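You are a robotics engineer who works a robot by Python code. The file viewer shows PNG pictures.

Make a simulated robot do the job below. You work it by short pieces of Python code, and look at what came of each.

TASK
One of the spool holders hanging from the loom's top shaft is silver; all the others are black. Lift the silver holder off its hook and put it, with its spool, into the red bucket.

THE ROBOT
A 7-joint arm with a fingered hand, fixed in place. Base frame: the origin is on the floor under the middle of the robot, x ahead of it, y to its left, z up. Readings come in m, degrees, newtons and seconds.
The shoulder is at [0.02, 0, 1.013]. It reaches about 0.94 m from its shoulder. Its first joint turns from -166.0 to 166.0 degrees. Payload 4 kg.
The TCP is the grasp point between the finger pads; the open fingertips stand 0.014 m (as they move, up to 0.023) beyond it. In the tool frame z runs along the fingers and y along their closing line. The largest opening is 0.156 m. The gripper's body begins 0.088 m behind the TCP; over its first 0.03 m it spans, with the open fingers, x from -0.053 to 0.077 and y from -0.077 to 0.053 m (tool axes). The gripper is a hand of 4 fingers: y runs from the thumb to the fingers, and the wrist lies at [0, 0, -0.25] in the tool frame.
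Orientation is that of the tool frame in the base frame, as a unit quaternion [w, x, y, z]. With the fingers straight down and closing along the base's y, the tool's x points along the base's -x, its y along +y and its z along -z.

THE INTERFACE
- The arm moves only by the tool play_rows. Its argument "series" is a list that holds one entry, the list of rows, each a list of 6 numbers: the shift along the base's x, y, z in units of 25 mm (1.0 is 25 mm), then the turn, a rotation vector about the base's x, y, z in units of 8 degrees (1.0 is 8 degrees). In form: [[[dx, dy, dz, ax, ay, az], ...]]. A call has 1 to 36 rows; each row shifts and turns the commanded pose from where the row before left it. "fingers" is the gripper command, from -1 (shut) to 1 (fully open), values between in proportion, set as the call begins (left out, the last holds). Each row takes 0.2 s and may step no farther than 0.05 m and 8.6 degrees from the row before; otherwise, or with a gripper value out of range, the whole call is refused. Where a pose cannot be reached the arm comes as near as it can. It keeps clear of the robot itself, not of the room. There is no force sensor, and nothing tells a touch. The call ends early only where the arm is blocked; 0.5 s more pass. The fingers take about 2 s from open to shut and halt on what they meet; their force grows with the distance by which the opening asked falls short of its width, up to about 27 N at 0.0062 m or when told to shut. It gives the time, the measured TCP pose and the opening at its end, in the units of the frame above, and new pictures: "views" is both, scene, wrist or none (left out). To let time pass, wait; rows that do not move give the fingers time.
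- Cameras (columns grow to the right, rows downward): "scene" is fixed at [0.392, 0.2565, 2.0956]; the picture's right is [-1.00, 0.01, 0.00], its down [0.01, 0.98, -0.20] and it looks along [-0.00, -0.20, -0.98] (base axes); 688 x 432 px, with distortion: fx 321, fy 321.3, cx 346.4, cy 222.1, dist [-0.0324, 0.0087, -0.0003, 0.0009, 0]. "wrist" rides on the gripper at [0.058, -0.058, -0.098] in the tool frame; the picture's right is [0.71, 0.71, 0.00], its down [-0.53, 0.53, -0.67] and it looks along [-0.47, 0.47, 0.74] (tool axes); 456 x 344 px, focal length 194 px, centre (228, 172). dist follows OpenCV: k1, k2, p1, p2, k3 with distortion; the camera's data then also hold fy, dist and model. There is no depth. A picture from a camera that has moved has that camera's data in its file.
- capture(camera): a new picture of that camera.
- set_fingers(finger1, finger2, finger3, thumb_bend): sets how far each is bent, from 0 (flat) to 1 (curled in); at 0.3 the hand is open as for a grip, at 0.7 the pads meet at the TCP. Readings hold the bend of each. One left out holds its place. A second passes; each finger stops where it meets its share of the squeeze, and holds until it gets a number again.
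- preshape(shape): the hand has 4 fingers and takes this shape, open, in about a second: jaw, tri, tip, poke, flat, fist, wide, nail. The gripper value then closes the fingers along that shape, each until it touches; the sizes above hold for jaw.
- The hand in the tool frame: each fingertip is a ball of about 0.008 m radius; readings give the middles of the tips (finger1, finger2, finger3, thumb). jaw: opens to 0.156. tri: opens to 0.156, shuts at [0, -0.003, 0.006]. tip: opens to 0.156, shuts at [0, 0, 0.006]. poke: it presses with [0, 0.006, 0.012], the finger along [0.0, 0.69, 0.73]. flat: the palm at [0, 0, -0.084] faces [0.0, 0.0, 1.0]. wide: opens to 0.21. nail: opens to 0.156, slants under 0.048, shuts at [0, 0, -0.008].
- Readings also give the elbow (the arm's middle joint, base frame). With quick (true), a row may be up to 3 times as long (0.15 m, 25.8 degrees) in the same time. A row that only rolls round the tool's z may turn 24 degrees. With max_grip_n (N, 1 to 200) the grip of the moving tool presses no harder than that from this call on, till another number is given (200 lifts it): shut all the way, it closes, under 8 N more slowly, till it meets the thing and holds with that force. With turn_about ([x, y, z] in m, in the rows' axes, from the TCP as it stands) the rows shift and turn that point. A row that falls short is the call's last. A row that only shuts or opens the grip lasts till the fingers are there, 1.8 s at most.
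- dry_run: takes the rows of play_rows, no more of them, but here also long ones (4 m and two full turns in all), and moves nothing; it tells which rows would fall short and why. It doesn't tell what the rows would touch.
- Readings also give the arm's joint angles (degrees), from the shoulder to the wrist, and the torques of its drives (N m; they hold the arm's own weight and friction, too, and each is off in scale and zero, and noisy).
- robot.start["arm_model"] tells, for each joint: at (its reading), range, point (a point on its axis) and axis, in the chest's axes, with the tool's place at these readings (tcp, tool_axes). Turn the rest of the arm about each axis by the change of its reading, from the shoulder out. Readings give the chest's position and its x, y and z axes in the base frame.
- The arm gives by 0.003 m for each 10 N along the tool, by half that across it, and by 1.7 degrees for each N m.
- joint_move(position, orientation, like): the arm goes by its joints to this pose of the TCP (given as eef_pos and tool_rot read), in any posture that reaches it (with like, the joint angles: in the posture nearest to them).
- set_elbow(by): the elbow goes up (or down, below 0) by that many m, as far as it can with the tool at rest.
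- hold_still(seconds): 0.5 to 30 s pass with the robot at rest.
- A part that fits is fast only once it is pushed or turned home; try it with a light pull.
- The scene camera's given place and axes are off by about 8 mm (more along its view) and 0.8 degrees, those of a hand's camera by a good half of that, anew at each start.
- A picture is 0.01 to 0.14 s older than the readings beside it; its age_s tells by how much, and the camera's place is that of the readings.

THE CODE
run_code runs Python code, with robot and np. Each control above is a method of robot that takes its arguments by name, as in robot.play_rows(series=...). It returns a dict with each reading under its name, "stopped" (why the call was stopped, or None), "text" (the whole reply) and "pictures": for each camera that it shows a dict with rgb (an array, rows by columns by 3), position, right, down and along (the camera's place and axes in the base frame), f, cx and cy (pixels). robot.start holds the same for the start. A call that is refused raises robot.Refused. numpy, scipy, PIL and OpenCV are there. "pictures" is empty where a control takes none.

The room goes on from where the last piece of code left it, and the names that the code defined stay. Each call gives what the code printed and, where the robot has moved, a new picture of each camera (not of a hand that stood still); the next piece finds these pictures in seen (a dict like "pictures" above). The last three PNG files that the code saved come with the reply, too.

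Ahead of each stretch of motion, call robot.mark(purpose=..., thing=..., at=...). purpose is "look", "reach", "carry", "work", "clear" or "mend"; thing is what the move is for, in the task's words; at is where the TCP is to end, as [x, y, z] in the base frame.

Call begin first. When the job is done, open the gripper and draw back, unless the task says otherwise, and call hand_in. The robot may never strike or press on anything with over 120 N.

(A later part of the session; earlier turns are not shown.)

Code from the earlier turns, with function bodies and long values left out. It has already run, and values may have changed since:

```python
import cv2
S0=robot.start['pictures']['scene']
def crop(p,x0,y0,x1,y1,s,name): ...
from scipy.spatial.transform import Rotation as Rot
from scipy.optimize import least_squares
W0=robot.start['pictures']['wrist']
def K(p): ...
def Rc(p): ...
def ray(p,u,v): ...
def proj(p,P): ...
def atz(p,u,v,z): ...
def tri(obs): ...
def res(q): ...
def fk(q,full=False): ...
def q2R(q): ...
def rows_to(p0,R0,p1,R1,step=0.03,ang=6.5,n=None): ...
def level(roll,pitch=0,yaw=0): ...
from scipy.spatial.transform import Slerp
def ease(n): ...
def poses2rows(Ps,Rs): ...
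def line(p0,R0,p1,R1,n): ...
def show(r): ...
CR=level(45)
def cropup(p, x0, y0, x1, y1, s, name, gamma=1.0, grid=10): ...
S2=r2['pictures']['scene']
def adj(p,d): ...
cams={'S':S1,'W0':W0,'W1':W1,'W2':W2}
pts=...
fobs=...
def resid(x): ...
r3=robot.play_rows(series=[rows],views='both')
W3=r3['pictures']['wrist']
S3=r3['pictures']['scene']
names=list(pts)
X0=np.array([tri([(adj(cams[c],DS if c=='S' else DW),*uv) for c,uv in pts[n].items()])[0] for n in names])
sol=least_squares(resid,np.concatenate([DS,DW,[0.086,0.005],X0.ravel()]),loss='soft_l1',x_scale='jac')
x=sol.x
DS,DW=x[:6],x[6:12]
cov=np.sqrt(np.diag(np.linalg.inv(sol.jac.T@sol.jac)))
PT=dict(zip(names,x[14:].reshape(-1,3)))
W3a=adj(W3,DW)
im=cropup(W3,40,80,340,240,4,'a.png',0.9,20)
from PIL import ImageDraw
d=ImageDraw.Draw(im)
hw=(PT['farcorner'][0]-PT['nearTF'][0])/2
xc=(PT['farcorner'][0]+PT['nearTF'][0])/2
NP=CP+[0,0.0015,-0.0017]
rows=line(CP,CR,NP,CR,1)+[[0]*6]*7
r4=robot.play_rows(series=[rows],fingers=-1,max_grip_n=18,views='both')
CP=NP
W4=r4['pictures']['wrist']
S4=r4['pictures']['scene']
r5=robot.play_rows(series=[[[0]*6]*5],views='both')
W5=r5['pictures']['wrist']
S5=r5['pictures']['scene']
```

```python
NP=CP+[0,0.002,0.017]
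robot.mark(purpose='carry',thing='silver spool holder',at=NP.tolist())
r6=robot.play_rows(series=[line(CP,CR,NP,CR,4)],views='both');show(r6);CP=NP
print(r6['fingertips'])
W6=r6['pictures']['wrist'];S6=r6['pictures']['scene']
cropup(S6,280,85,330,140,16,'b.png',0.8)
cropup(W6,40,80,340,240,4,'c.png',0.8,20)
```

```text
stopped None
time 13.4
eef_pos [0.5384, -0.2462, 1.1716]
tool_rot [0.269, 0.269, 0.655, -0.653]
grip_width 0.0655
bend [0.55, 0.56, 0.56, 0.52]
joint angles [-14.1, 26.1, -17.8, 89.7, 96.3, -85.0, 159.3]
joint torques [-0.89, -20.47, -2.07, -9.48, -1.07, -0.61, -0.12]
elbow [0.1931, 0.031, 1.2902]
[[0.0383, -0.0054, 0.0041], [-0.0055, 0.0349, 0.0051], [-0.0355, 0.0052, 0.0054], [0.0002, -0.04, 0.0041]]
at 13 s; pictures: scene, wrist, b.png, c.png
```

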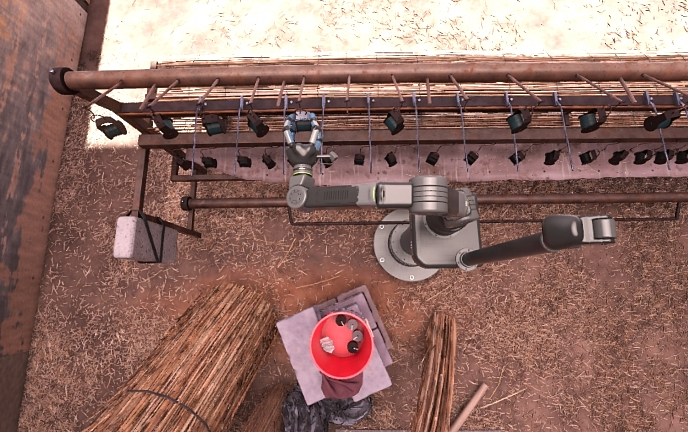

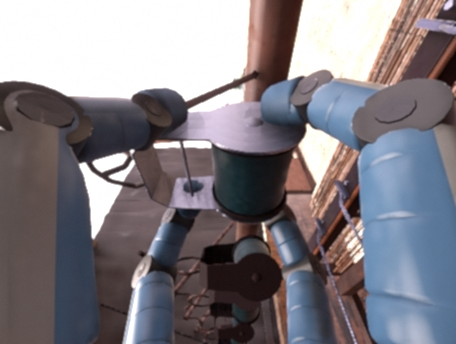

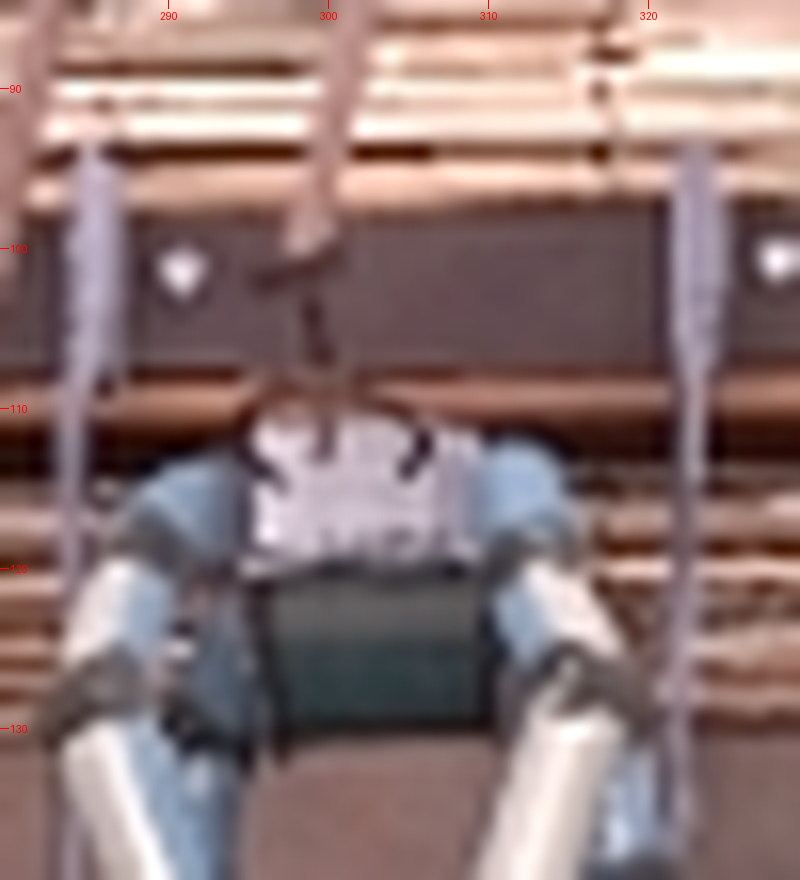

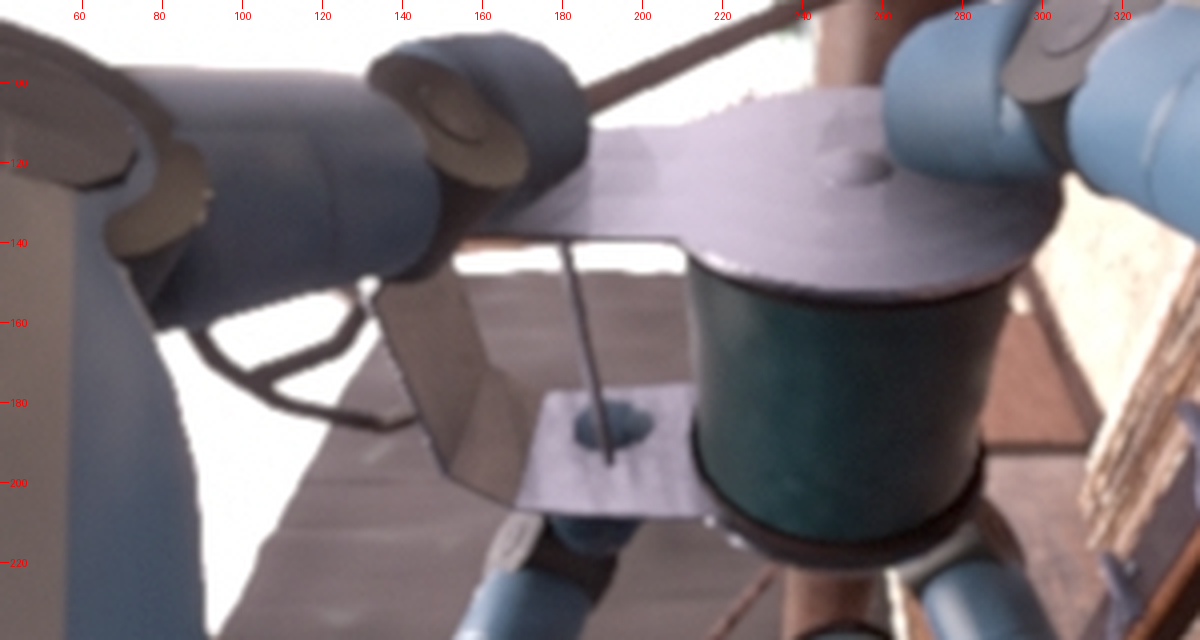

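```python
DS_=np.array([-0.0085,0.0028,-0.0053,0.2526,0.4039,-0.1957]);DW_=np.array([-0.0001,0.0016,0.0179,0.362,-0.1487,-0.4302])
Sa=adj(S0,DS_);W0a=adj(W0,DW_)
avg=dict(S0);avg['rgb']=np.mean([s['rgb'].astype(float) for s in (S0,S2,S3,S4,S5,S6)],0)
cropup(avg,302,303,382,385,12,'a.png',1.0,5)
cropup(W0,280,60,420,200,7,'b.png',1.0,10)
g=dict(avg);g['rgb']=np.repeat(np.clip(avg['rgb'][:,:,1:2]*1.6,0,255),3,2)
cropup(g,302,303,382,385,12,'c.png',0.8,5)
```

```text
at 13 s; pictures: a.png, b.png, c.png
```

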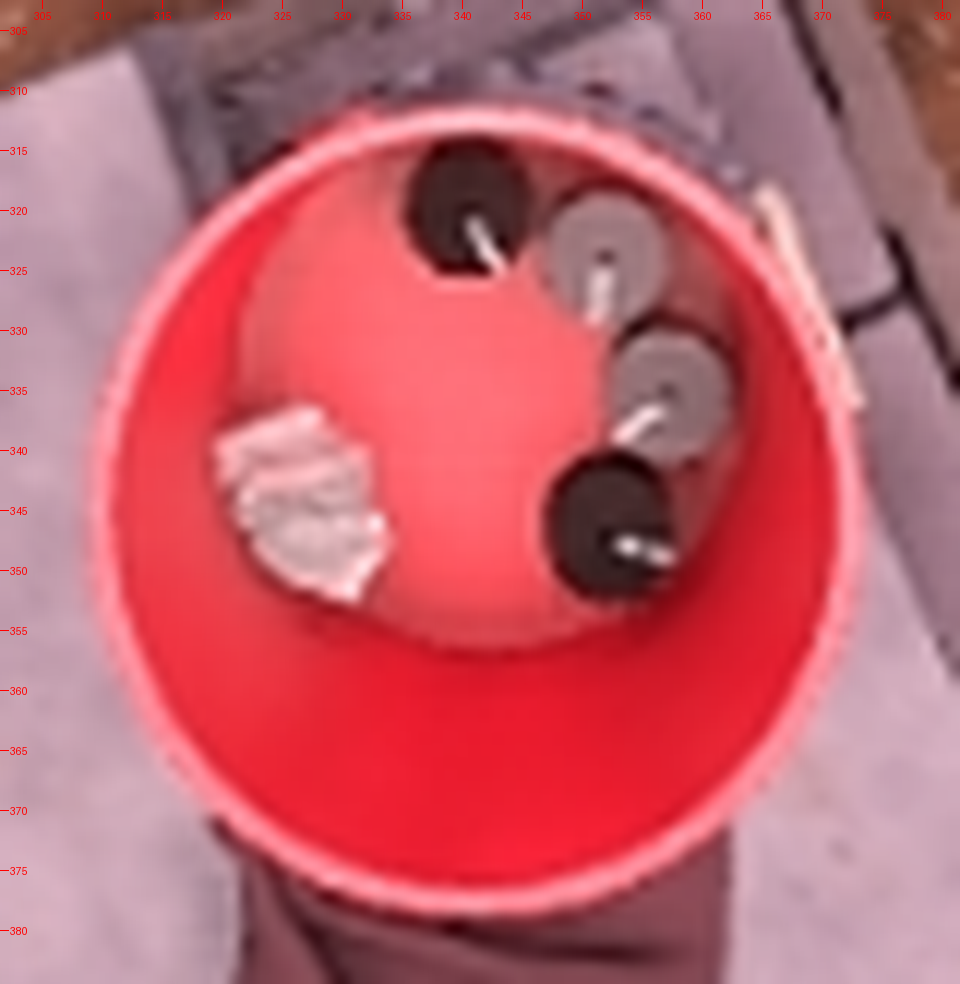

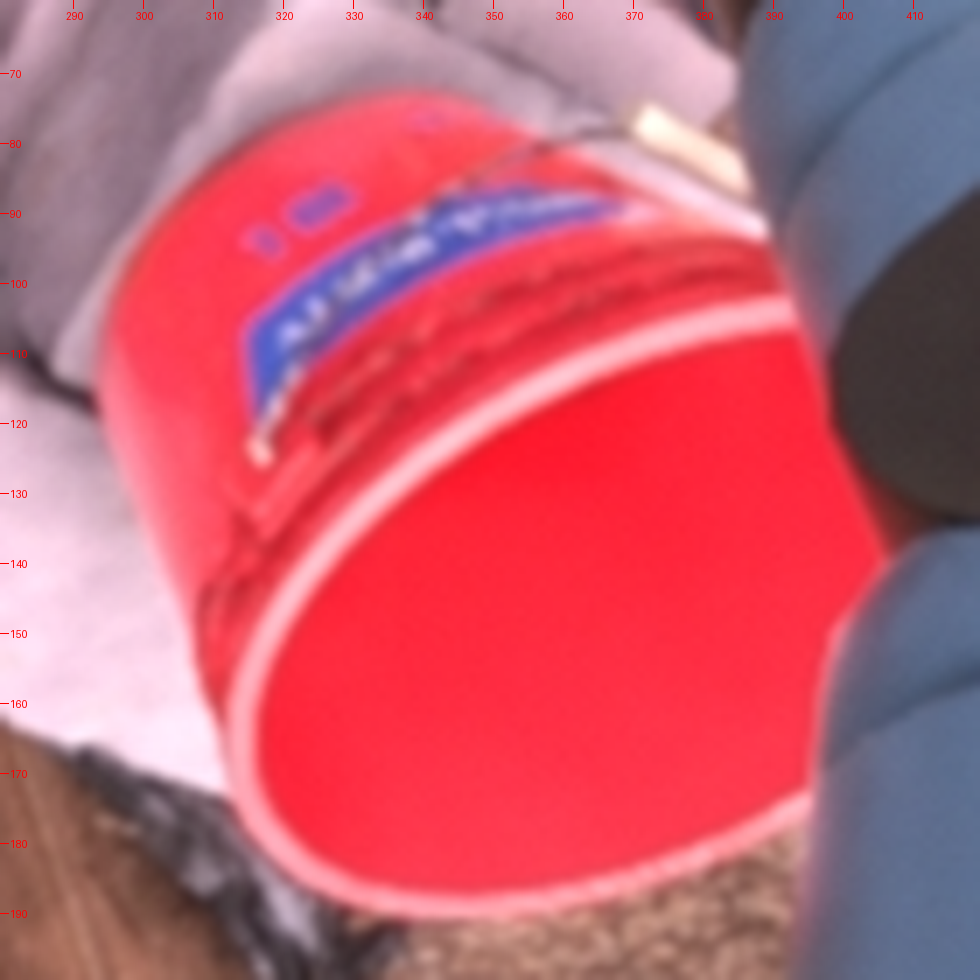

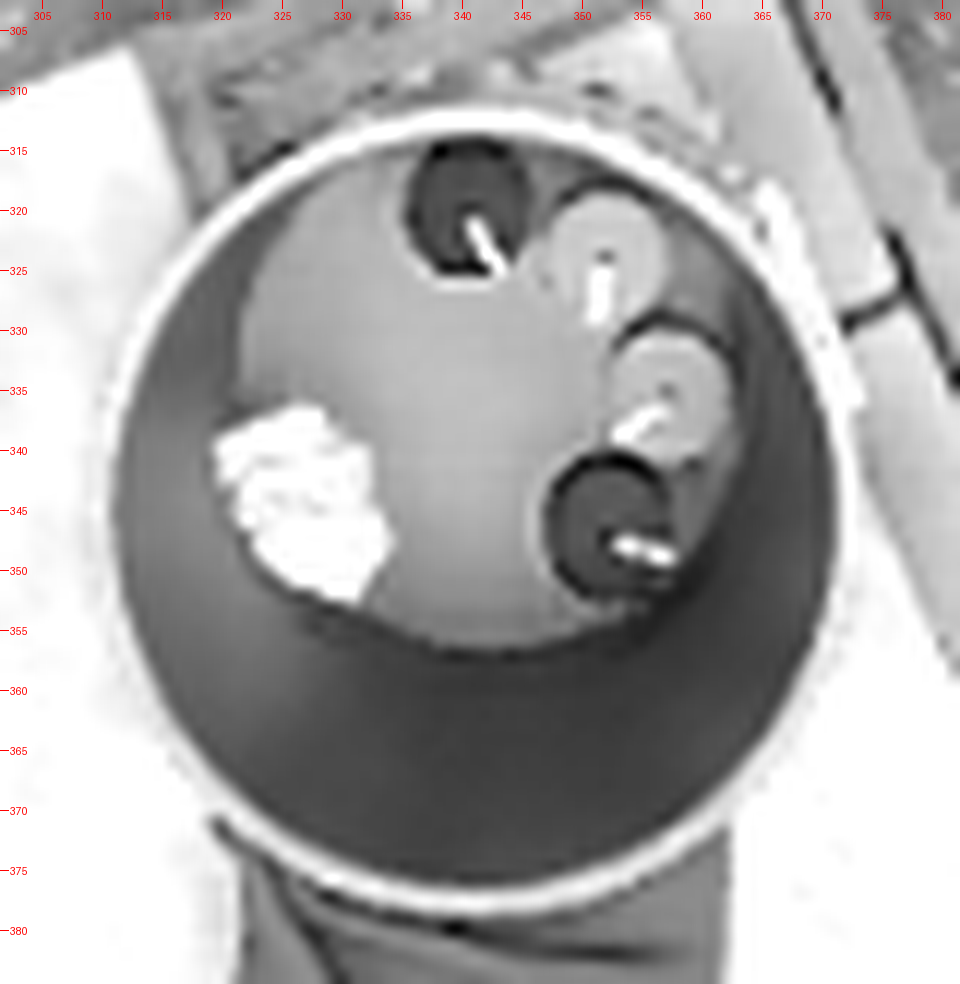

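```python
def c2s(X,Y): return (302+X/12-0.5,303+Y/12-0.5)
def c2w(X,Y): return (280+X/7-0.5,60+Y/7-0.5)
rimS=[c2s(*p) for p in [(100,505),(850,510),(470,120),(475,900),(210,232),(737,232),(210,787),(738,790)]]
rimW=[c2w(*p) for p in [(243,730),(285,600),(385,480),(560,375),(700,325),(780,311),(285,850),(380,898),(470,906),(620,882),(720,847),(800,806)]]
floorS=[c2s(*p) for p in [(238,365),(270,240),(320,180),(490,652),(400,636),(600,632),(720,515),(750,400)]]
baseW=[c2w(*p) for p in [(100,340),(130,255),(200,180),(300,115),(410,91)]]
def resb(q):
    o=[]
    for p,P in((Sa,rimS),(W0a,rimW)):
        for u,v in P:
            X=atz(p,u,v,q[2]);o.append(np.hypot(*(X[:2]-q[:2]))-q[3])
    for u,v in floorS:
        X=atz(Sa,u,v,q[4]);o.append(np.hypot(*(X[:2]-q[:2]))-q[5])
    for u,v in baseW:
        X=atz(W0a,u,v,q[4]-0.004);o.append(0.5*(np.hypot(*(X[:2]-q[:2]))-q[5]-0.003))
    return o
rb=least_squares(resb,[0.42,0.47,0.83,0.12,0.6,0.095]);print(rb.x,rb.fun)
B=rb.x
for n,p in [('s1',(470,215)),('s2',(606,260)),('s3',(668,396)),('s4',(608,537))]: print(n,atz(Sa,*c2s(*p),B[4]+0.04)[:2]-B[:2])
for p in [(215,445),(310,403),(372,455),(393,540),(355,602),(255,555)]: print('rag',atz(Sa,*c2s(*p),B[4]+0.02)[:2]-B[:2])
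print(atz(Sa,*c2s(405,215),B[4]+0.04)-atz(Sa,*c2s(532,215),B[4]+0.04))
```

```text
[0.4331 0.479  0.8306 0.1171 0.5804 0.0975] [ 0.0006  0.0007 -0.0004  0.0001  0.0005 -0.0001  0.0006  0.0008 -0.0011
  0.0003  0.0018 -0.001  -0.0012 -0.0012  0.0004  0.0005 -0.0002 -0.0009
 -0.0001 -0.0001 -0.0018  0.0013  0.0012 -0.0012 -0.0008  0.0006  0.0009
  0.0006 -0.0001  0.0005 -0.0011 -0.0006 -0.0001]
s1 [ 0.0061 -0.0657]
s2 [-0.0441 -0.0492]
s3 [-0.0661 -0.0007]
s4 [-0.0433  0.0485]
rag [0.1023 0.0181]
rag [0.0669 0.0034]
rag [0.0438 0.0222]
rag [0.0362 0.0524]
rag [0.0504 0.0742]
rag [0.0874 0.0573]
[ 0.0471 -0.0005  0.    ]
at 13 s; pictures: none, as the robot has not moved
```

```python
SP=np.array([[0.0061,-0.0657],[-0.0441,-0.0492],[-0.0661,-0.0007],[-0.0433,0.0485]]);RS=0.0235
from matplotlib.path import Path
RAG=np.array([[0.1023,0.0181],[0.0669,0.0034],[0.0438,0.0222],[0.0362,0.0524],[0.0504,0.0742],[0.0874,0.0573]])
ragp=np.concatenate([np.linspace(RAG[i],RAG[(i+1)%6],6) for i in range(6)])
hold=np.array([(a,b) for a in np.linspace(-0.037,0.04,7) for b in(-0.0245,0,0.0245)]+[(0.047,0.017),(0.047,-0.017),(0.06,0.019),(0.06,-0.019),(0.073,0.013),(0.073,-0.013),(0.081,0)])
def clear(tx,ty,psi):
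    c,s=np.cos(np.radians(psi)),np.sin(np.radians(psi))
    up=np.array([s,-c]);cam=np.array([-c,-s]);t=np.array([tx,ty])
    H=t+hold[:,:1]*up+hold[:,1:]*cam
    F=np.array([t+r*(a*up+b*cam)/2**.5 for a in(-1,1) for b in(-1,1) for r in(0.04,0.05,0.062)])
    Kn=np.array([t+0.074*(a*up+b*cam)/2**.5 for a in(-1,1) for b in(-1,1)])
    Cm=np.array([t+0.109*cam+a*up for a in(-0.02,0.02)])
    dd=lambda A,Bb:np.linalg.norm(A[:,None]-Bb[None],axis=2).min()
    return dict(hs=dd(H,SP)-RS,hw=0.0975-np.linalg.norm(H,axis=1).max(),hr=dd(H,ragp)*(-1 if Path(RAG).contains_points(H).any() else 1),
       fs=dd(F,SP)-RS-0.01,kw=0.102-np.linalg.norm(Kn,axis=1).max()-0.011,cw=0.106-np.linalg.norm(Cm,axis=1).max())
for keys in (['hs','hw','kw','cw'],['hs','hw','kw','cw','fs']):
    best=[]
    for psi in range(-180,180,5):
        bb=max(((min(c[k] for k in keys),tx,ty,psi,c) for tx in np.arange(-0.01,0.036,0.004) for ty in np.arange(-0.025,0.03,0.004) for c in [clear(tx,ty,psi)]),key=lambda z:z[0])
        best.append(bb)
    best.sort(key=lambda z:-z[0])
    for b in best[:6]: print(np.round(b[:4],3),{k:round(float(v),3) for k,v in b[4].items()})
    print()
```

```text
Traceback (most recent call last):
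  File "code17", line 3, in <module>
    from matplotlib.path import Path
ModuleNotFoundError: No module named 'matplotlib'
at 13 s; pictures: none, as the robot has not moved
```

```python
RAG=np.array([[0.1023,0.0181],[0.0669,0.0034],[0.0438,0.0222],[0.0362,0.0524],[0.0504,0.0742],[0.0874,0.0573]])
ragc=(RAG*1000).astype(np.float32).reshape(-1,1,2)
hold=np.array([(a,b) for a in np.linspace(-0.037,0.04,7) for b in(-0.0245,0,0.0245)]+[(0.047,0.017),(0.047,-0.017),(0.06,0.019),(0.06,-0.019),(0.073,0.013),(0.073,-0.013),(0.081,0)])
FL=np.array([(r*a/2**.5,r*b/2**.5) for a in(-1,1) for b in(-1,1) for r in(0.04,0.05,0.062)])
KL=np.array([(0.074*a/2**.5,0.074*b/2**.5) for a in(-1,1) for b in(-1,1)]);CL=np.array([(-0.02,0.109),(0.02,0.109)])
def clear(tx,ty,psi,rag=False):
    c,s=np.cos(np.radians(psi)),np.sin(np.radians(psi))
    M=np.array([[s,-c],[-c,-s]]);t=np.array([tx,ty])
    H=t+hold@M;F=t+FL@M;Kn=t+KL@M;Cm=t+CL@M
    dd=lambda A,Bb:np.linalg.norm(A[:,None]-Bb[None],axis=2).min()
    o=dict(hs=dd(H,SP)-RS,hw=0.0975-np.linalg.norm(H,axis=1).max(),
       fs=dd(F,SP)-RS-0.01,kw=0.102-np.linalg.norm(Kn,axis=1).max()-0.011,cw=0.106-np.linalg.norm(Cm,axis=1).max())
    if rag: o['hr']=-max(cv2.pointPolygonTest(ragc,(float(h[0]*1000),float(h[1]*1000)),True) for h in H)/1000
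    return o
tab=[(tx,ty,psi,clear(tx,ty,psi)) for psi in range(-180,180,10) for tx in np.arange(-0.01,0.036,0.004) for ty in np.arange(-0.026,0.03,0.004)]
for keys in (['hs','hw','kw','cw'],['hs','hw','kw','cw','fs']):
    best=[max(((min(c[k] for k in keys),tx,ty,psi) for tx,ty,psi,c in tab if psi==p)) for p in range(-180,180,10)]
    best.sort(reverse=True)
    for b in best[:7]: print(np.round(b,3),{k:round(float(v),3) for k,v in clear(*b[1:],rag=True).items()})
    print()
```

```text
[ 0.005  0.01   0.01  50.   ] {'hs': 0.005, 'hw': 0.014, 'fs': -0.018, 'kw': 0.006, 'cw': 0.009, 'hr': 0.007}
[ 0.005  0.01   0.01  40.   ] {'hs': 0.005, 'hw': 0.016, 'fs': -0.019, 'kw': 0.006, 'cw': 0.009, 'hr': 0.009}
[ 0.004  0.01   0.01  60.   ] {'hs': 0.006, 'hw': 0.012, 'fs': -0.016, 'kw': 0.004, 'cw': 0.008, 'hr': 0.0}
[ 0.004  0.01   0.01  70.   ] {'hs': 0.004, 'hw': 0.01, 'fs': -0.008, 'kw': 0.004, 'cw': 0.006, 'hr': -0.005}
[  0.003   0.002   0.014 120.   ] {'hs': 0.005, 'hw': 0.007, 'fs': -0.012, 'kw': 0.003, 'cw': 0.004, 'hr': -0.021}
[  0.003   0.002   0.01  110.   ] {'hs': 0.004, 'hw': 0.011, 'fs': -0.017, 'kw': 0.007, 'cw': 0.003, 'hr': -0.018}
[ 0.002  0.014  0.01  30.   ] {'hs': 0.002, 'hw': 0.016, 'fs': -0.016, 'kw': 0.003, 'cw': 0.012, 'hr': 0.008}

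[-0.004  0.018  0.01  70.   ] {'hs': 0.012, 'hw': 0.002, 'fs': -0.002, 'kw': -0.004, 'cw': 0.007, 'hr': -0.011}
[-0.004  0.022 -0.002 60.   ] {'hs': 0.015, 'hw': -0.004, 'fs': -0.002, 'kw': -0.004, 'cw': -0.001, 'hr': 0.004}
[-0.005  0.014  0.018 80.   ] {'hs': 0.002, 'hw': 0.004, 'fs': -0.004, 'kw': -0.005, 'cw': 0.012, 'hr': -0.018}
[-0.005  0.018  0.022 50.   ] {'hs': 0.004, 'hw': 0.012, 'fs': -0.005, 'kw': -0.005, 'cw': 0.023, 'hr': -0.008}
[ -0.007  -0.002   0.01  120.   ] {'hs': 0.0, 'hw': 0.013, 'fs': -0.007, 'kw': 0.008, 'cw': 0.004, 'hr': -0.025}
[-0.008  0.002  0.01  30.   ] {'hs': -0.006, 'hw': 0.024, 'fs': -0.008, 'kw': 0.007, 'cw': 0.0, 'hr': 0.018}
[ -0.008   0.01    0.026 -10.   ] {'hs': -0.008, 'hw': 0.027, 'fs': -0.007, 'kw': -0.007, 'cw': -0.008, 'hr': -0.0}
at 13 s; pictures: none, as the robot has not moved
```

```python
from scipy.interpolate import BSpline
NP=np.array([0.444,0.488,0.90]);NR=Rot.from_quat([0,1,0,0])
ctrl=np.array([CP,CP+[0,0.05,0.002],CP+[0,0.13,0.004],[0.52,0.15,1.15],[0.45,0.46,1.06],NP+[0,0,0.06],NP])
sp=BSpline(np.concatenate([[0]*3,np.linspace(0,1,5),[1]*3]),ctrl,3)
tt=np.linspace(0,1,2000);PP=sp(tt);L=np.concatenate([[0],np.cumsum(np.linalg.norm(np.diff(PP,axis=0),axis=1))])
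w=np.array([0.2,0.3,0.4,0.55,0.7,0.85]+[1]*18+[0.85,0.65,0.45,0.25]);s=np.concatenate([[0],np.cumsum(w)/w.sum()])*L[-1]
Ps=[np.array([np.interp(a,L,PP[:,k]) for k in range(3)]) for a in s]
n=len(w);wr=np.zeros(n);wr[5:25]=np.diff(ease(20));f=np.clip(np.concatenate([[0],np.cumsum(wr)]),0,1)
sl=Slerp([0,1],Rot.concatenate([CR,NR]));Rs=[sl(a) for a in f]
rows=poses2rows(Ps,Rs)
print(np.array(Ps).round(3)[::2]);A=np.array(rows);print(np.linalg.norm(A[:,:3],axis=1).max()*25,np.linalg.norm(A[:,3:],axis=1).max()*8)
d=robot.dry_run(series=[rows+line(NP,NR,NP-[0,0,0.285],NR,7)]);print(d['text'])
if 'every row is in reach' in d['text']:
    robot.mark(purpose='carry',thing='silver spool holder',at=NP.tolist())
    r7=robot.play_rows(series=[rows],views='both');show(r7);CP=NP;CR=NR
    print(r7['fingertips'])
    W7=r7['pictures']['wrist'];S7=r7['pictures']['scene']
    cropup(S7,285,285,405,405,8,'b.png',0.9)
    cropup(W7,0,0,456,344,3,'c.png',0.9,20)
    cropup(S7,230,60,410,150,6,'a.png',0.9)
```

```text
[[ 0.54  -0.246  1.172]
 [ 0.54  -0.227  1.173]
 [ 0.54  -0.192  1.174]
 [ 0.539 -0.134  1.173]
 [ 0.535 -0.06   1.169]
 [ 0.529  0.014  1.162]
 [ 0.521  0.087  1.152]
 [ 0.511  0.159  1.139]
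 [ 0.499  0.231  1.123]
 [ 0.485  0.301  1.102]
 [ 0.471  0.369  1.076]
 [ 0.457  0.431  1.038]
 [ 0.447  0.475  0.98 ]
 [ 0.444  0.487  0.926]
 [ 0.444  0.488  0.9  ]]
37.14401152319643 5.407750446052182
every row is in reach
fingertips at the last pose, as now bent (base frame): [[0.405, 0.482, 0.61], [0.448, 0.522, 0.61], [0.479, 0.492, 0.61], [0.443, 0.447, 0.61]]
stopped None
time 19.6
eef_pos [0.4439, 0.4863, 0.8994]
tool_rot [0.001, 0.001, 1.0, 0.001]
grip_width 0.0655
bend [0.55, 0.56, 0.56, 0.52]
joint angles [-32.2, 56.9, 39.8, 49.4, 147.2, -82.2, 151.7]
joint torques [-0.38, -28.53, 3.49, -7.79, -0.03, 0.11, -0.03]
elbow [0.2503, 0.1742, 1.1642]
[[0.0383, -0.0054, 0.0041], [-0.0043, 0.0355, 0.0048], [-0.0355, 0.0052, 0.0054], [0.0002, -0.04, 0.0041]]
at 20 s; pictures: scene, wrist, b.png, c.png, a.png
```

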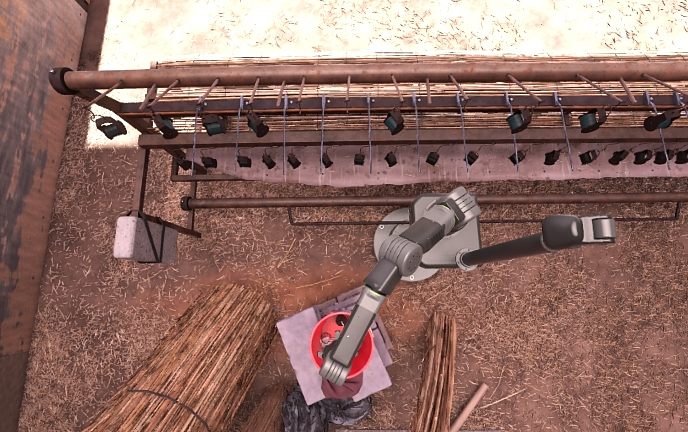

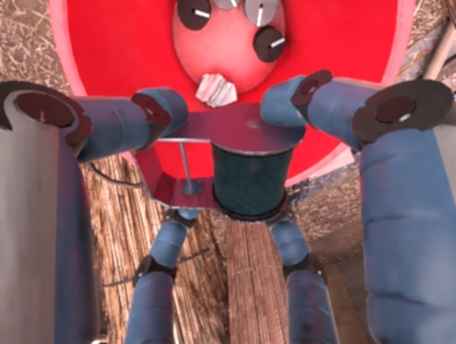

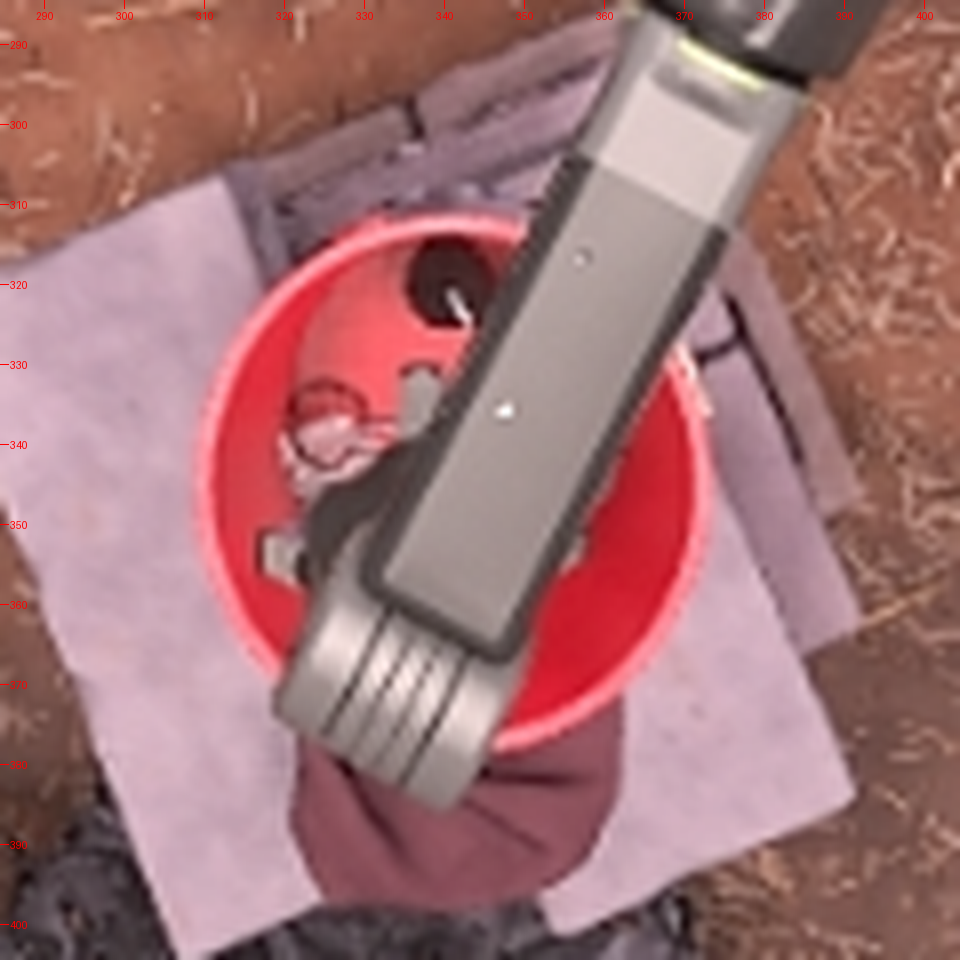

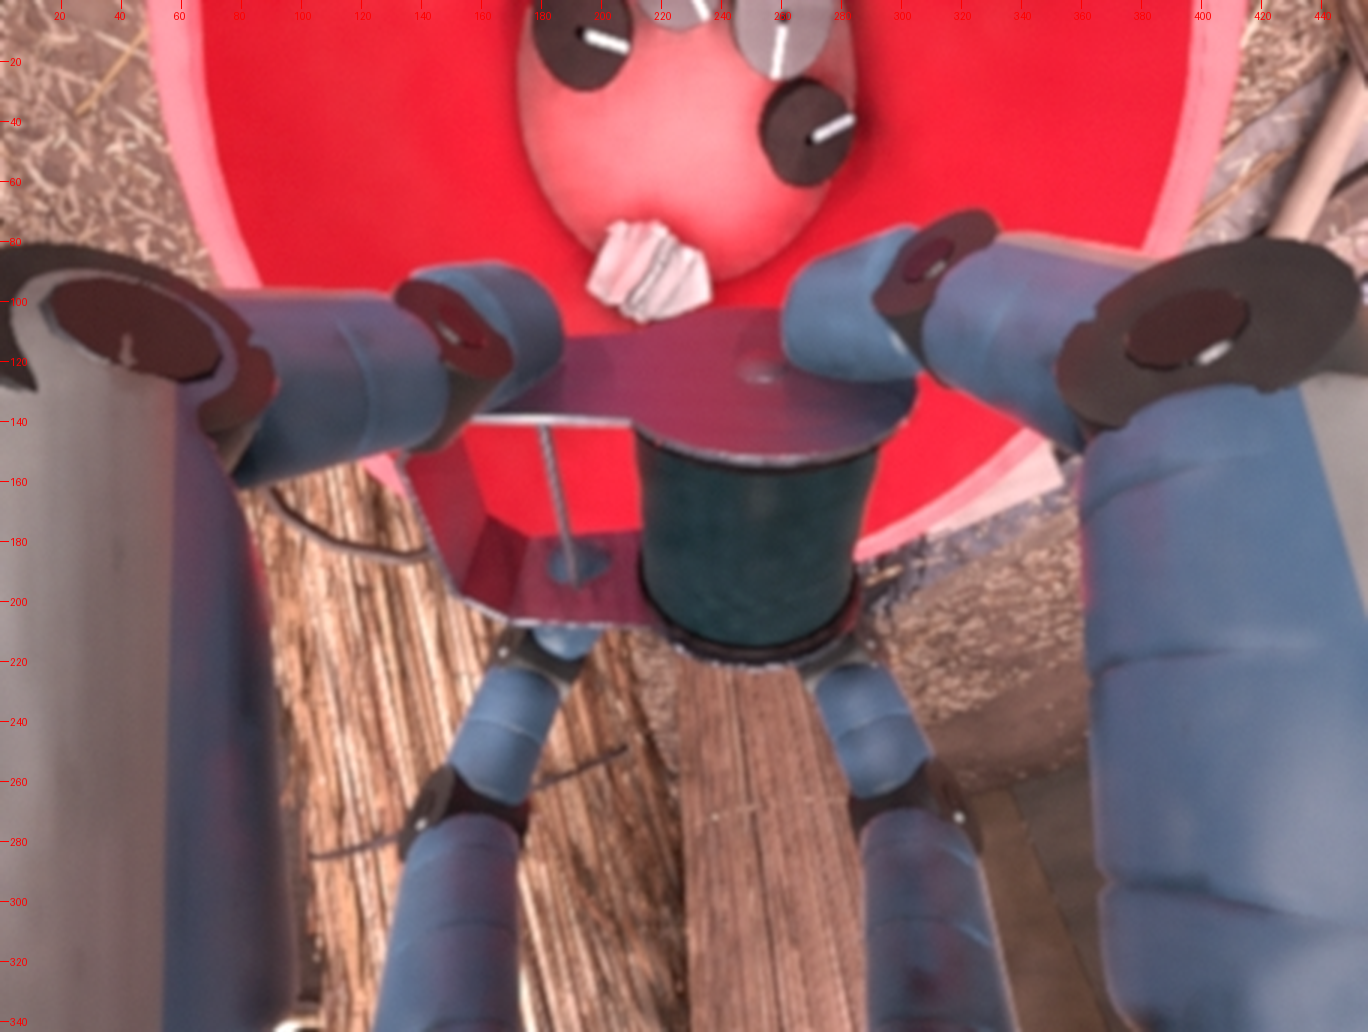

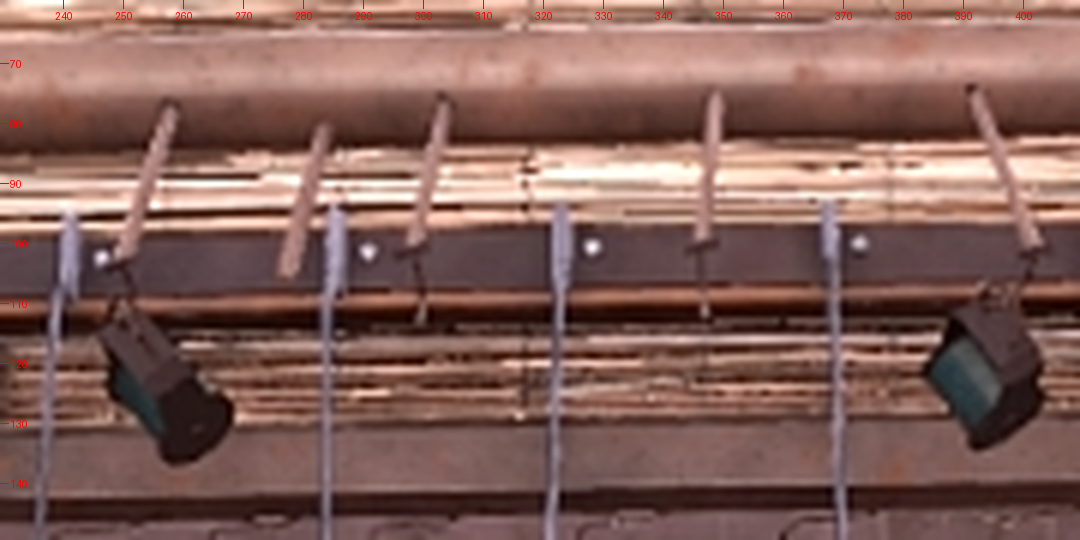

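```python
def c7(X,Y): return (X/3-0.5,Y/3-0.5)
rim7=[c7(*p) for p in [(176,5),(182,100),(212,220),(236,275),(1217,5),(1203,100),(1175,200),(1020,440),(950,500),(870,548)]]
rim7in=[c7(*p) for p in [(202,5),(207,100),(237,220),(260,280),(1192,5),(1179,100),(1152,200),(1000,442),(930,497),(865,535)]]
floor7=[c7(*p) for p in [(520,20),(517,90),(533,160),(560,220),(585,250),(740,275),(790,240),(830,190),(858,70)]]
cams['W7']=W7
sp_obs={'s1':{'S':c2s(470,213),'W7':c7(581,33)},'s3':{'S':c2s(668,392),'W7':c7(783,20)},'s4':{'S':c2s(608,540),'W7':c7(810,140)},
 's1e':{'S':c2s(503,270),'W7':c7(628,48)},'s4e':{'S':c2s(675,556),'W7':c7(853,119)},'s3e':{'S':c2s(618,440),'W7':c7(776,77)},
 'ragA':{'S':c2s(215,445),'W7':c7(587,287)},'ragB':{'S':c2s(355,603),'W7':c7(710,300)}}
# drop doubtful matches, keep the rest
for n in ('flangebot','hookbot','pinfar'): pts.pop(n,None)
pts.update(sp_obs);names=list(pts)
X0=np.array([tri([(adj(cams[c],DS_ if c=='S' else DW_),*uv) for c,uv in pts[n].items()])[0] for n in names])
def resid2(y):
    q=y[:7];x=y[7:];o=list(resid(x))
    Sx=adj(S0,x[:6]);Wx=adj(W0,x[6:12]);W7x=adj(W7,x[6:12])
    def circ(p,P,z,r,sg): return [(np.hypot(*(atz(p,u,v,z)[:2]-q[:2]))-r)/sg for u,v in P]
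    o+=circ(Sx,rimS,q[2],q[3],.0015)+circ(Wx,rimW,q[2],q[3],.002)+circ(W7x,rim7,q[2],q[3],.001)+circ(W7x,rim7in,q[2]-0.003,q[6],.001)
    o+=circ(Sx,floorS,q[4],q[5],.002)+circ(W7x,floor7,q[4],q[5],.0015)+circ(Wx,baseW,q[4]-.004,q[5]+.003,.004)
    return np.array(o)
y0=np.concatenate([B,[0.113],DS_,DW_,[0.087,0.005],X0.ravel()])
sol2=least_squares(resid2,y0,loss='soft_l1',x_scale='jac',max_nfev=40)
y=sol2.x;cov=np.sqrt(np.diag(np.linalg.inv(sol2.jac.T@sol2.jac)))
print('bucket',y[:7],cov[:7]);print(y[7:13],y[13:19],y[19:21],sol2.cost)
for n,P,s in zip(names,y[21:].reshape(-1,3),cov[21:].reshape(-1,3)):
    if n in sp_obs: print(n,P,P[:2]-y[:2],s)
print(sol2.fun.round(1))
```

```text
bucket [0.4348 0.478  0.8288 0.1168 0.5762 0.097  0.1132] [0.0015 0.0022 0.0025 0.0005 0.0041 0.0008 0.0007]
[-0.0083  0.0061 -0.003   0.1056  0.4464 -0.3444] [-0.0008 -0.0011  0.0194  0.659  -0.1876 -0.2766] [0.0878 0.0039] 109.34022754812233
s1 [0.4422 0.4125 0.6118] [ 0.0074 -0.0655] [0.0025 0.0024 0.016 ]
s3 [0.3677 0.4823 0.581 ] [-0.0671  0.0043] [0.0042 0.0074 0.0583]
s4 [0.3905 0.5298 0.6041] [-0.0443  0.0518] [0.0018 0.0097 0.0385]
s1e [0.43   0.4326 0.616 ] [-0.0049 -0.0454] [0.0024 0.0023 0.0208]
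s4e [0.3695 0.5327 0.6251] [-0.0654  0.0547] [0.0026 0.0081 0.029 ]
s3e [0.3884 0.478  0.709 ] [-0.0464  0.    ] [0.004  0.0262 0.1642]
ragA [0.5358 0.491  0.6168] [0.1009 0.013 ] [0.0039 0.003  0.0108]
ragB [0.4833 0.5458 0.6334] [0.0485 0.0678] [0.0034 0.0046 0.013 ]
[ -0.2  -0.   -0.1  -1.3   0.1   0.5  -0.2  -0.7   1.4   0.    2.1   1.8
  -1.3  -0.6  -0.3   0.5   0.1  -0.3   0.2   1.3  -0.2  -0.5   0.4   0.2
  -0.9  -0.3  -1.5   3.1   0.9  -0.5   0.8  -0.1   1.9   2.1  -1.3  -0.6
   1.3   0.1   0.3   0.8  -0.6  -0.5  -0.2  -1.2   0.2   1.1  -0.   -0.2
   0.    0.8   0.7  -0.6  -0.    1.3  -0.4  -0.5   0.4  -0.5  -0.6  -2.3
  -2.4   1.3   6.2   0.1  -0.3   0.    0.6  -1.2  -0.3   0.5   0.7  -0.6
   0.    0.4   0.3   0.2   0.6   0.8  -0.7   1.    0.1  -1.6   0.2   0.1
  -0.3   0.1   0.3  -0.2  -0.1   0.3  -0.7   0.3   0.3  -0.7  -0.4  -0.2
   0.9   0.5   0.2   0.2  -0.5  -0.3  -0.2  -0.1   0.3   0.1  -0.3   0.2
   0.   -0.1   0.2   0.4  -0.2  -0.    0.6  -0.   -0.1   0.1  -0.3   0.2
   0.   -0.1  -0.6   0.3   0.1  -0.2   0.   -0.1   0.    0.   -0.   -0.7
   0.2   0.2   0.1   0.2  -0.1  -0.   -0.5   0.1  -0.7   0.7  -0.    0.8
   0.1   0.1  -0.1   1.   -0.3   1.6  -0.4   0.2  -0.3  -0.3   0.5  -0.9
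   0.9  -1.    0.2  -0.7  -0.1  -1.1  -7.1 -22.2   8.1 -22.   -1.4   1.
  -0.3   0.2   0.7  -0.6  -0.2  -0.3   2.8   1.9  -0.5  -0.8   0.9  -0.5
   0.6   0.5  -0.2   0.3   0.4  -0.1   0.7   0.7  -1.1  -0.3   0.7  -0.3
  -0.2  -0.1  -0.2   0.2   0.1   0.1   0.6   0.7  -1.   -0.3   0.3   0.1
   0.2  -0.2  -0.5  -1.8  -0.8   1.1  -0.3   0.   -0.1   0.3   1.1   0.3
  -0.2  -0.7  -0.8   0.4  -0.3   1.2   1.1  -0.4  -0.1   0.4   0.5   0.4
   1.1  -0.3  -1.6   0.1   0.9  -0.9  -1.5  -0.2   0.7  -0.4  -0.2  -1.
  -0.7  -0.2]
at 20 s; pictures: none, as the robot has not moved
```

```python
NP=np.array([0.4465,0.4885,0.685])
rows=line(CP,CR,NP,CR,10)
print(robot.dry_run(series=[rows])['text'])
robot.mark(purpose='carry',thing='silver spool holder',at=NP.tolist())
r8=robot.play_rows(series=[rows],views='both');show(r8);CP=NP
W8=r8['pictures']['wrist'];S8=r8['pictures']['scene']
cropup(S8,285,285,405,405,8,'b.png',0.9)
cropup(W8,0,0,456,344,3,'c.png',0.9,20)
cropup(W7,160,0,300,120,8,'a.png',0.9,10)
```

```text
every row is in reach
fingertips at the last pose, as now bent (base frame): [[0.408, 0.483, 0.68], [0.45, 0.523, 0.68], [0.482, 0.493, 0.68], [0.446, 0.448, 0.68]]
stopped None
time 22.1
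eef_pos [0.4467, 0.487, 0.6862]
tool_rot [0.001, 0.001, 1.0, 0.001]
grip_width 0.0655
bend [0.55, 0.56, 0.56, 0.52]
joint angles [-33.0, 73.7, 35.3, 52.8, 141.5, -62.9, 154.3]
joint torques [-0.45, -30.17, 3.76, -7.11, -0.08, 0.1, -0.01]
elbow [0.2764, 0.1923, 1.0758]
at 22 s; pictures: scene, wrist, b.png, c.png, a.png
```

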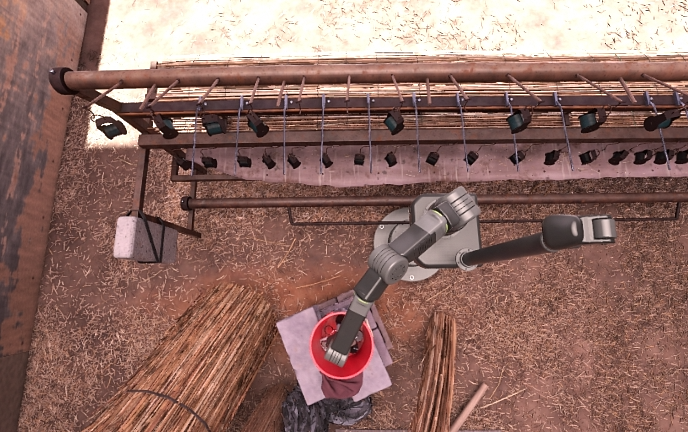

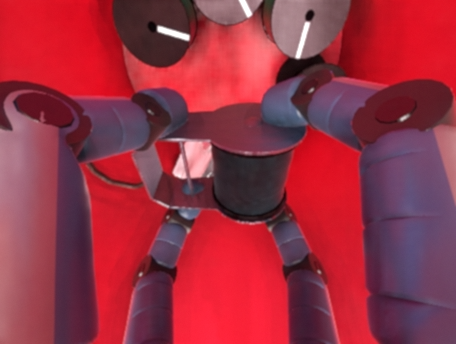

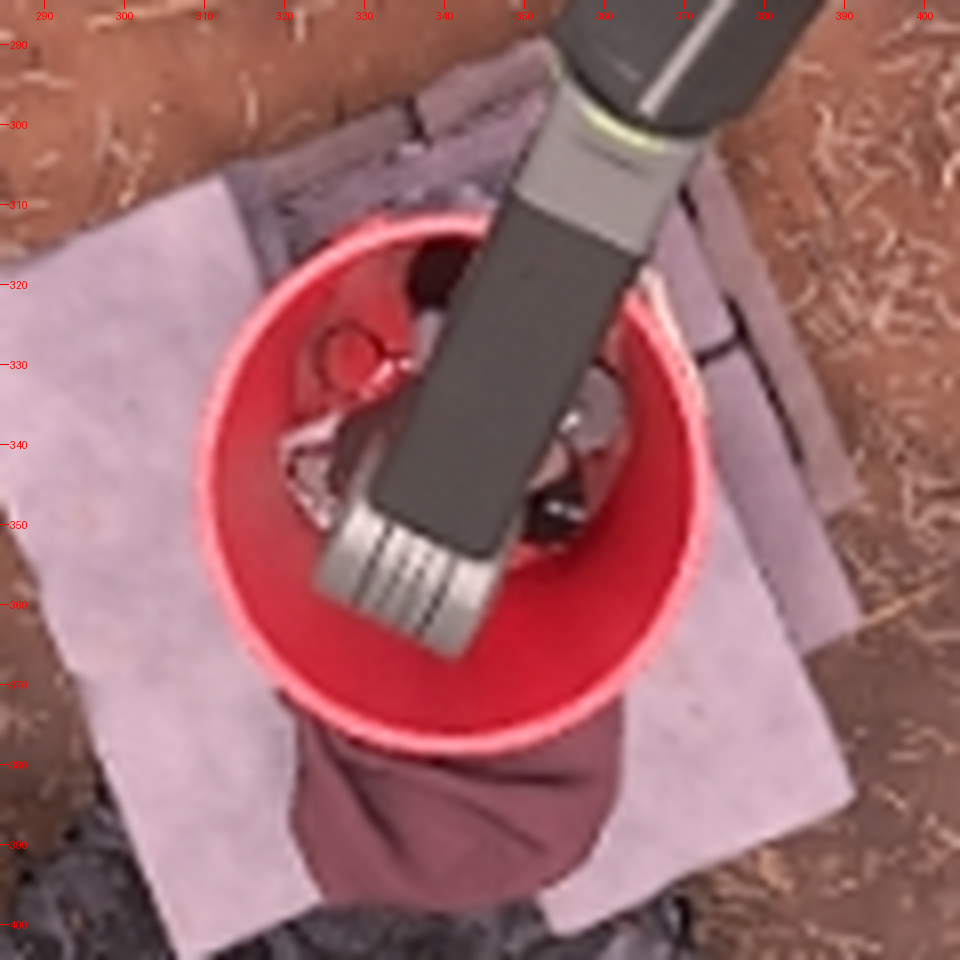

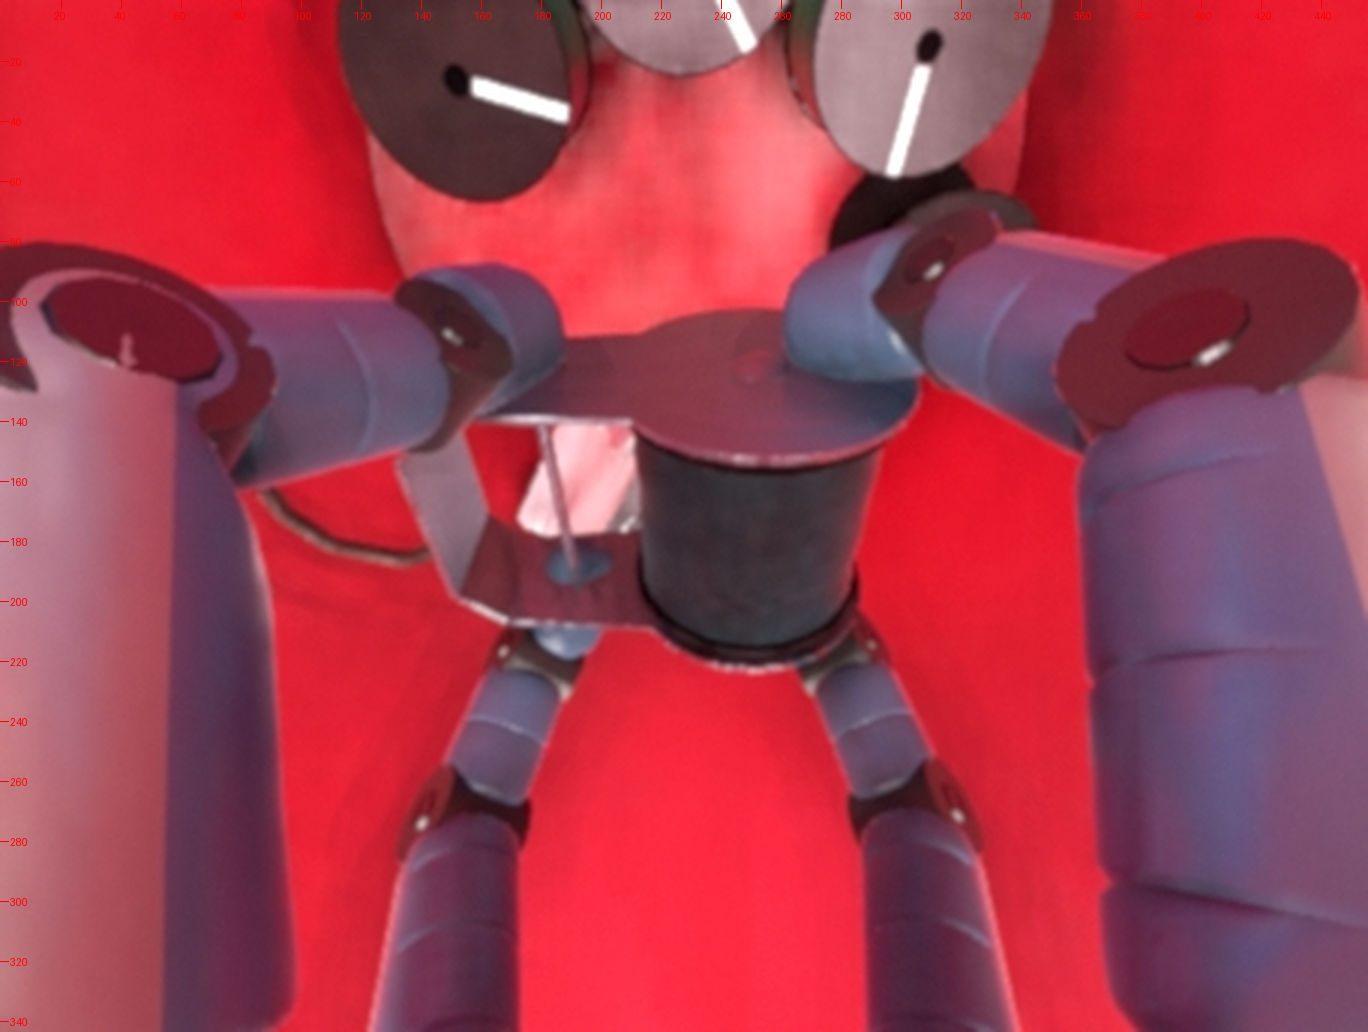

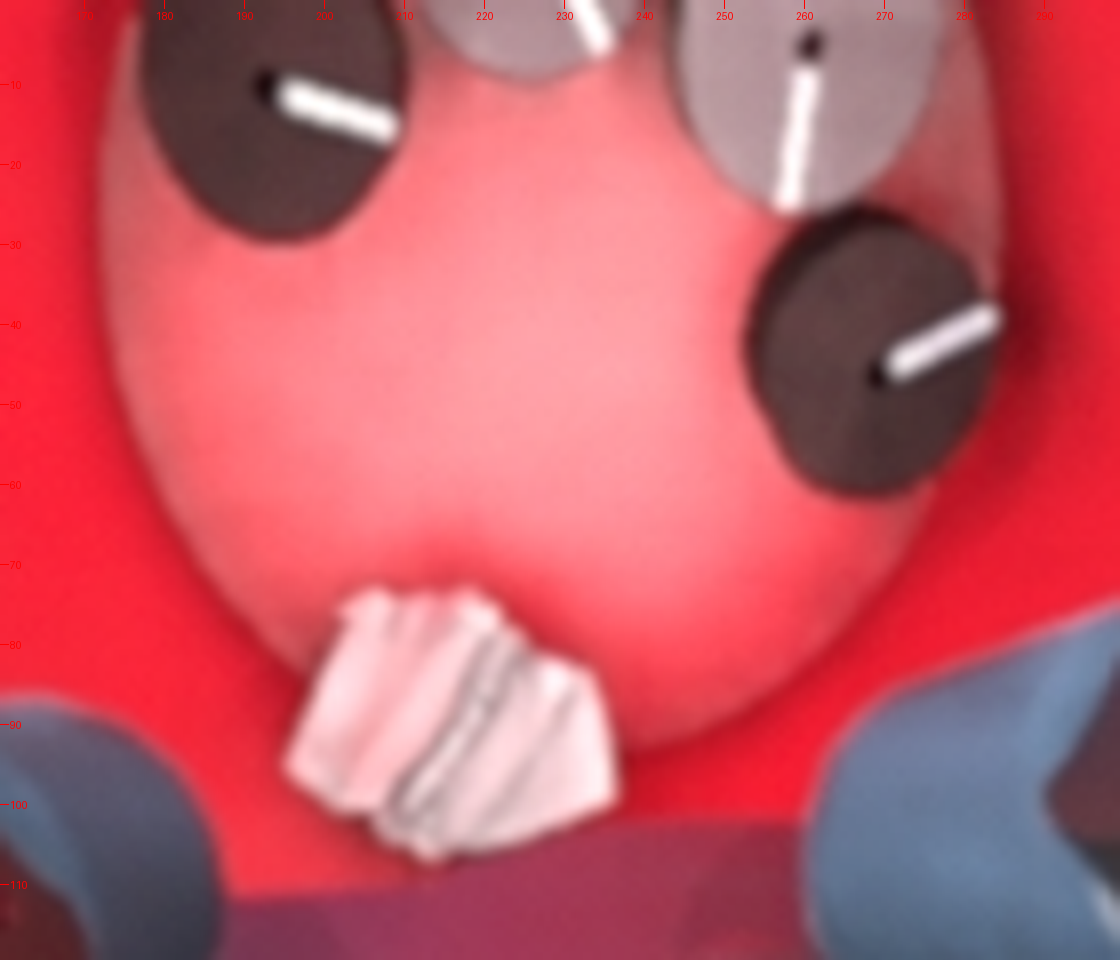

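```python
DWf=y[13:19]
A7=adj(W7,DWf);A8=adj(W8,DWf)
def a7(X,Y): return (160+X/8-0.5,Y/8-0.5)
for n,p7,p8 in [('s1',(266,86),(456,80)),('s1e',(396,130),(570,114)),('s3',(811,45),(929,45)),('s3e',(787,208),(893,176)),('s2e',(603,52),(749,48)),('rag',(285,768),(518,520))]:
    print(n,*tri([(A7,*a7(*p7)),(A8,*c7(*p8))]))
fl8=[c7(*p) for p in [(372,160),(385,220),(402,268),(1025,130),(1020,180)]]
for z in (0.57,0.575,0.58,0.585): print(z,[round(float(np.hypot(*(atz(A8,*p,z)[:2]-y[:2]))),4) for p in fl8],[round(float(np.hypot(*(atz(A7,*p,z)[:2]-y[:2]))),4) for p in floor7])
```

```text
s1 [0.4435 0.4122 0.6065] [array([0.2, 0.5]), array([-0.5, -1.1])]
s1e [0.4314 0.4338 0.6036] [array([0.4, 0.6]), array([-0.9, -1.1])]
s3 [0.3699 0.4763 0.629 ] [array([-0. ,  0.1]), array([ 0.1, -0.2])]
s3e [0.3867 0.4908 0.6285] [array([ 0.1, -0.2]), array([-0.3,  0.5])]
s2e [0.3951 0.4501 0.6543] [array([ 0.2, -0.5]), array([-0.6,  1.4])]
rag [0.5336 0.4915 0.6226] [array([0.7, 0.3]), array([-1.3, -0.3])]
0.57 [0.0955, 0.0958, 0.0964, 0.1004, 0.1016] [0.0996, 0.0979, 0.0962, 0.099, 0.1005, 0.0979, 0.0969, 0.0986, 0.0993]
0.575 [0.0934, 0.0935, 0.0938, 0.0982, 0.0992] [0.0988, 0.0968, 0.0949, 0.0975, 0.0987, 0.096, 0.0952, 0.0971, 0.0983]
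0.58 [0.0913, 0.0912, 0.0913, 0.096, 0.0968] [0.0979, 0.0958, 0.0937, 0.0959, 0.097, 0.0942, 0.0935, 0.0956, 0.0972]
0.585 [0.0893, 0.0889, 0.0888, 0.0938, 0.0944] [0.0971, 0.0947, 0.0924, 0.0943, 0.0953, 0.0923, 0.0918, 0.0941, 0.0961]
at 22 s; pictures: none, as the robot has not moved
```

```python
NP=np.array([0.4465,0.4885,0.6355])
robot.mark(purpose='carry',thing='silver spool holder',at=NP.tolist())
r9=robot.play_rows(series=[line(CP,CR,NP,CR,4)],views='wrist');show(r9);CP=NP
cropup(r9['pictures']['wrist'],0,0,456,344,2,'a.png',0.9,20)
if r9['stopped'] is None and abs(r9['eef_pos'][2]-NP[2])<0.004:
    robot.mark(purpose='clear',thing='silver spool holder',at=NP.tolist())
    r10=robot.play_rows(series=[[[0]*6]*5],fingers=0.22,views='both');show(r10)
    print(r10['fingertips'])
    cropup(r10['pictures']['wrist'],0,0,456,344,3,'c.png',0.9,20)
    cropup(r10['pictures']['scene'],285,285,405,405,8,'b.png',0.9)
```

```text
stopped None
time 23.4
eef_pos [0.4459, 0.4888, 0.6356]
tool_rot [0.001, 0.001, 1.0, 0.001]
grip_width 0.0655
bend [0.55, 0.56, 0.56, 0.52]
joint angles [-34.4, 79.7, 34.4, 48.7, 140.3, -60.4, 153.7]
joint torques [-0.56, -29.36, 3.42, -7.44, -0.07, 0.12, -0.1]
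elbow [0.2779, 0.2005, 1.0411]
stopped None
time 25.5
eef_pos [0.4461, 0.4885, 0.6358]
tool_rot [0.001, 0.001, 1.0, 0.001]
grip_width 0.096
bend [0.46, 0.46, 0.46, 0.45]
joint angles [-34.3, 79.7, 34.4, 48.8, 140.3, -60.4, 153.7]
joint torques [-1.16, -28.93, 3.37, -6.61, -0.04, 0.03, -0.04]
elbow [0.2779, 0.2005, 1.0411]
[[0.056, -0.0001, 0.006], [0.0, 0.056, 0.0063], [-0.0561, 0.0002, 0.0061], [0.0004, -0.0561, 0.006]]
at 26 s; pictures: scene, wrist, a.png, c.png, b.png
```

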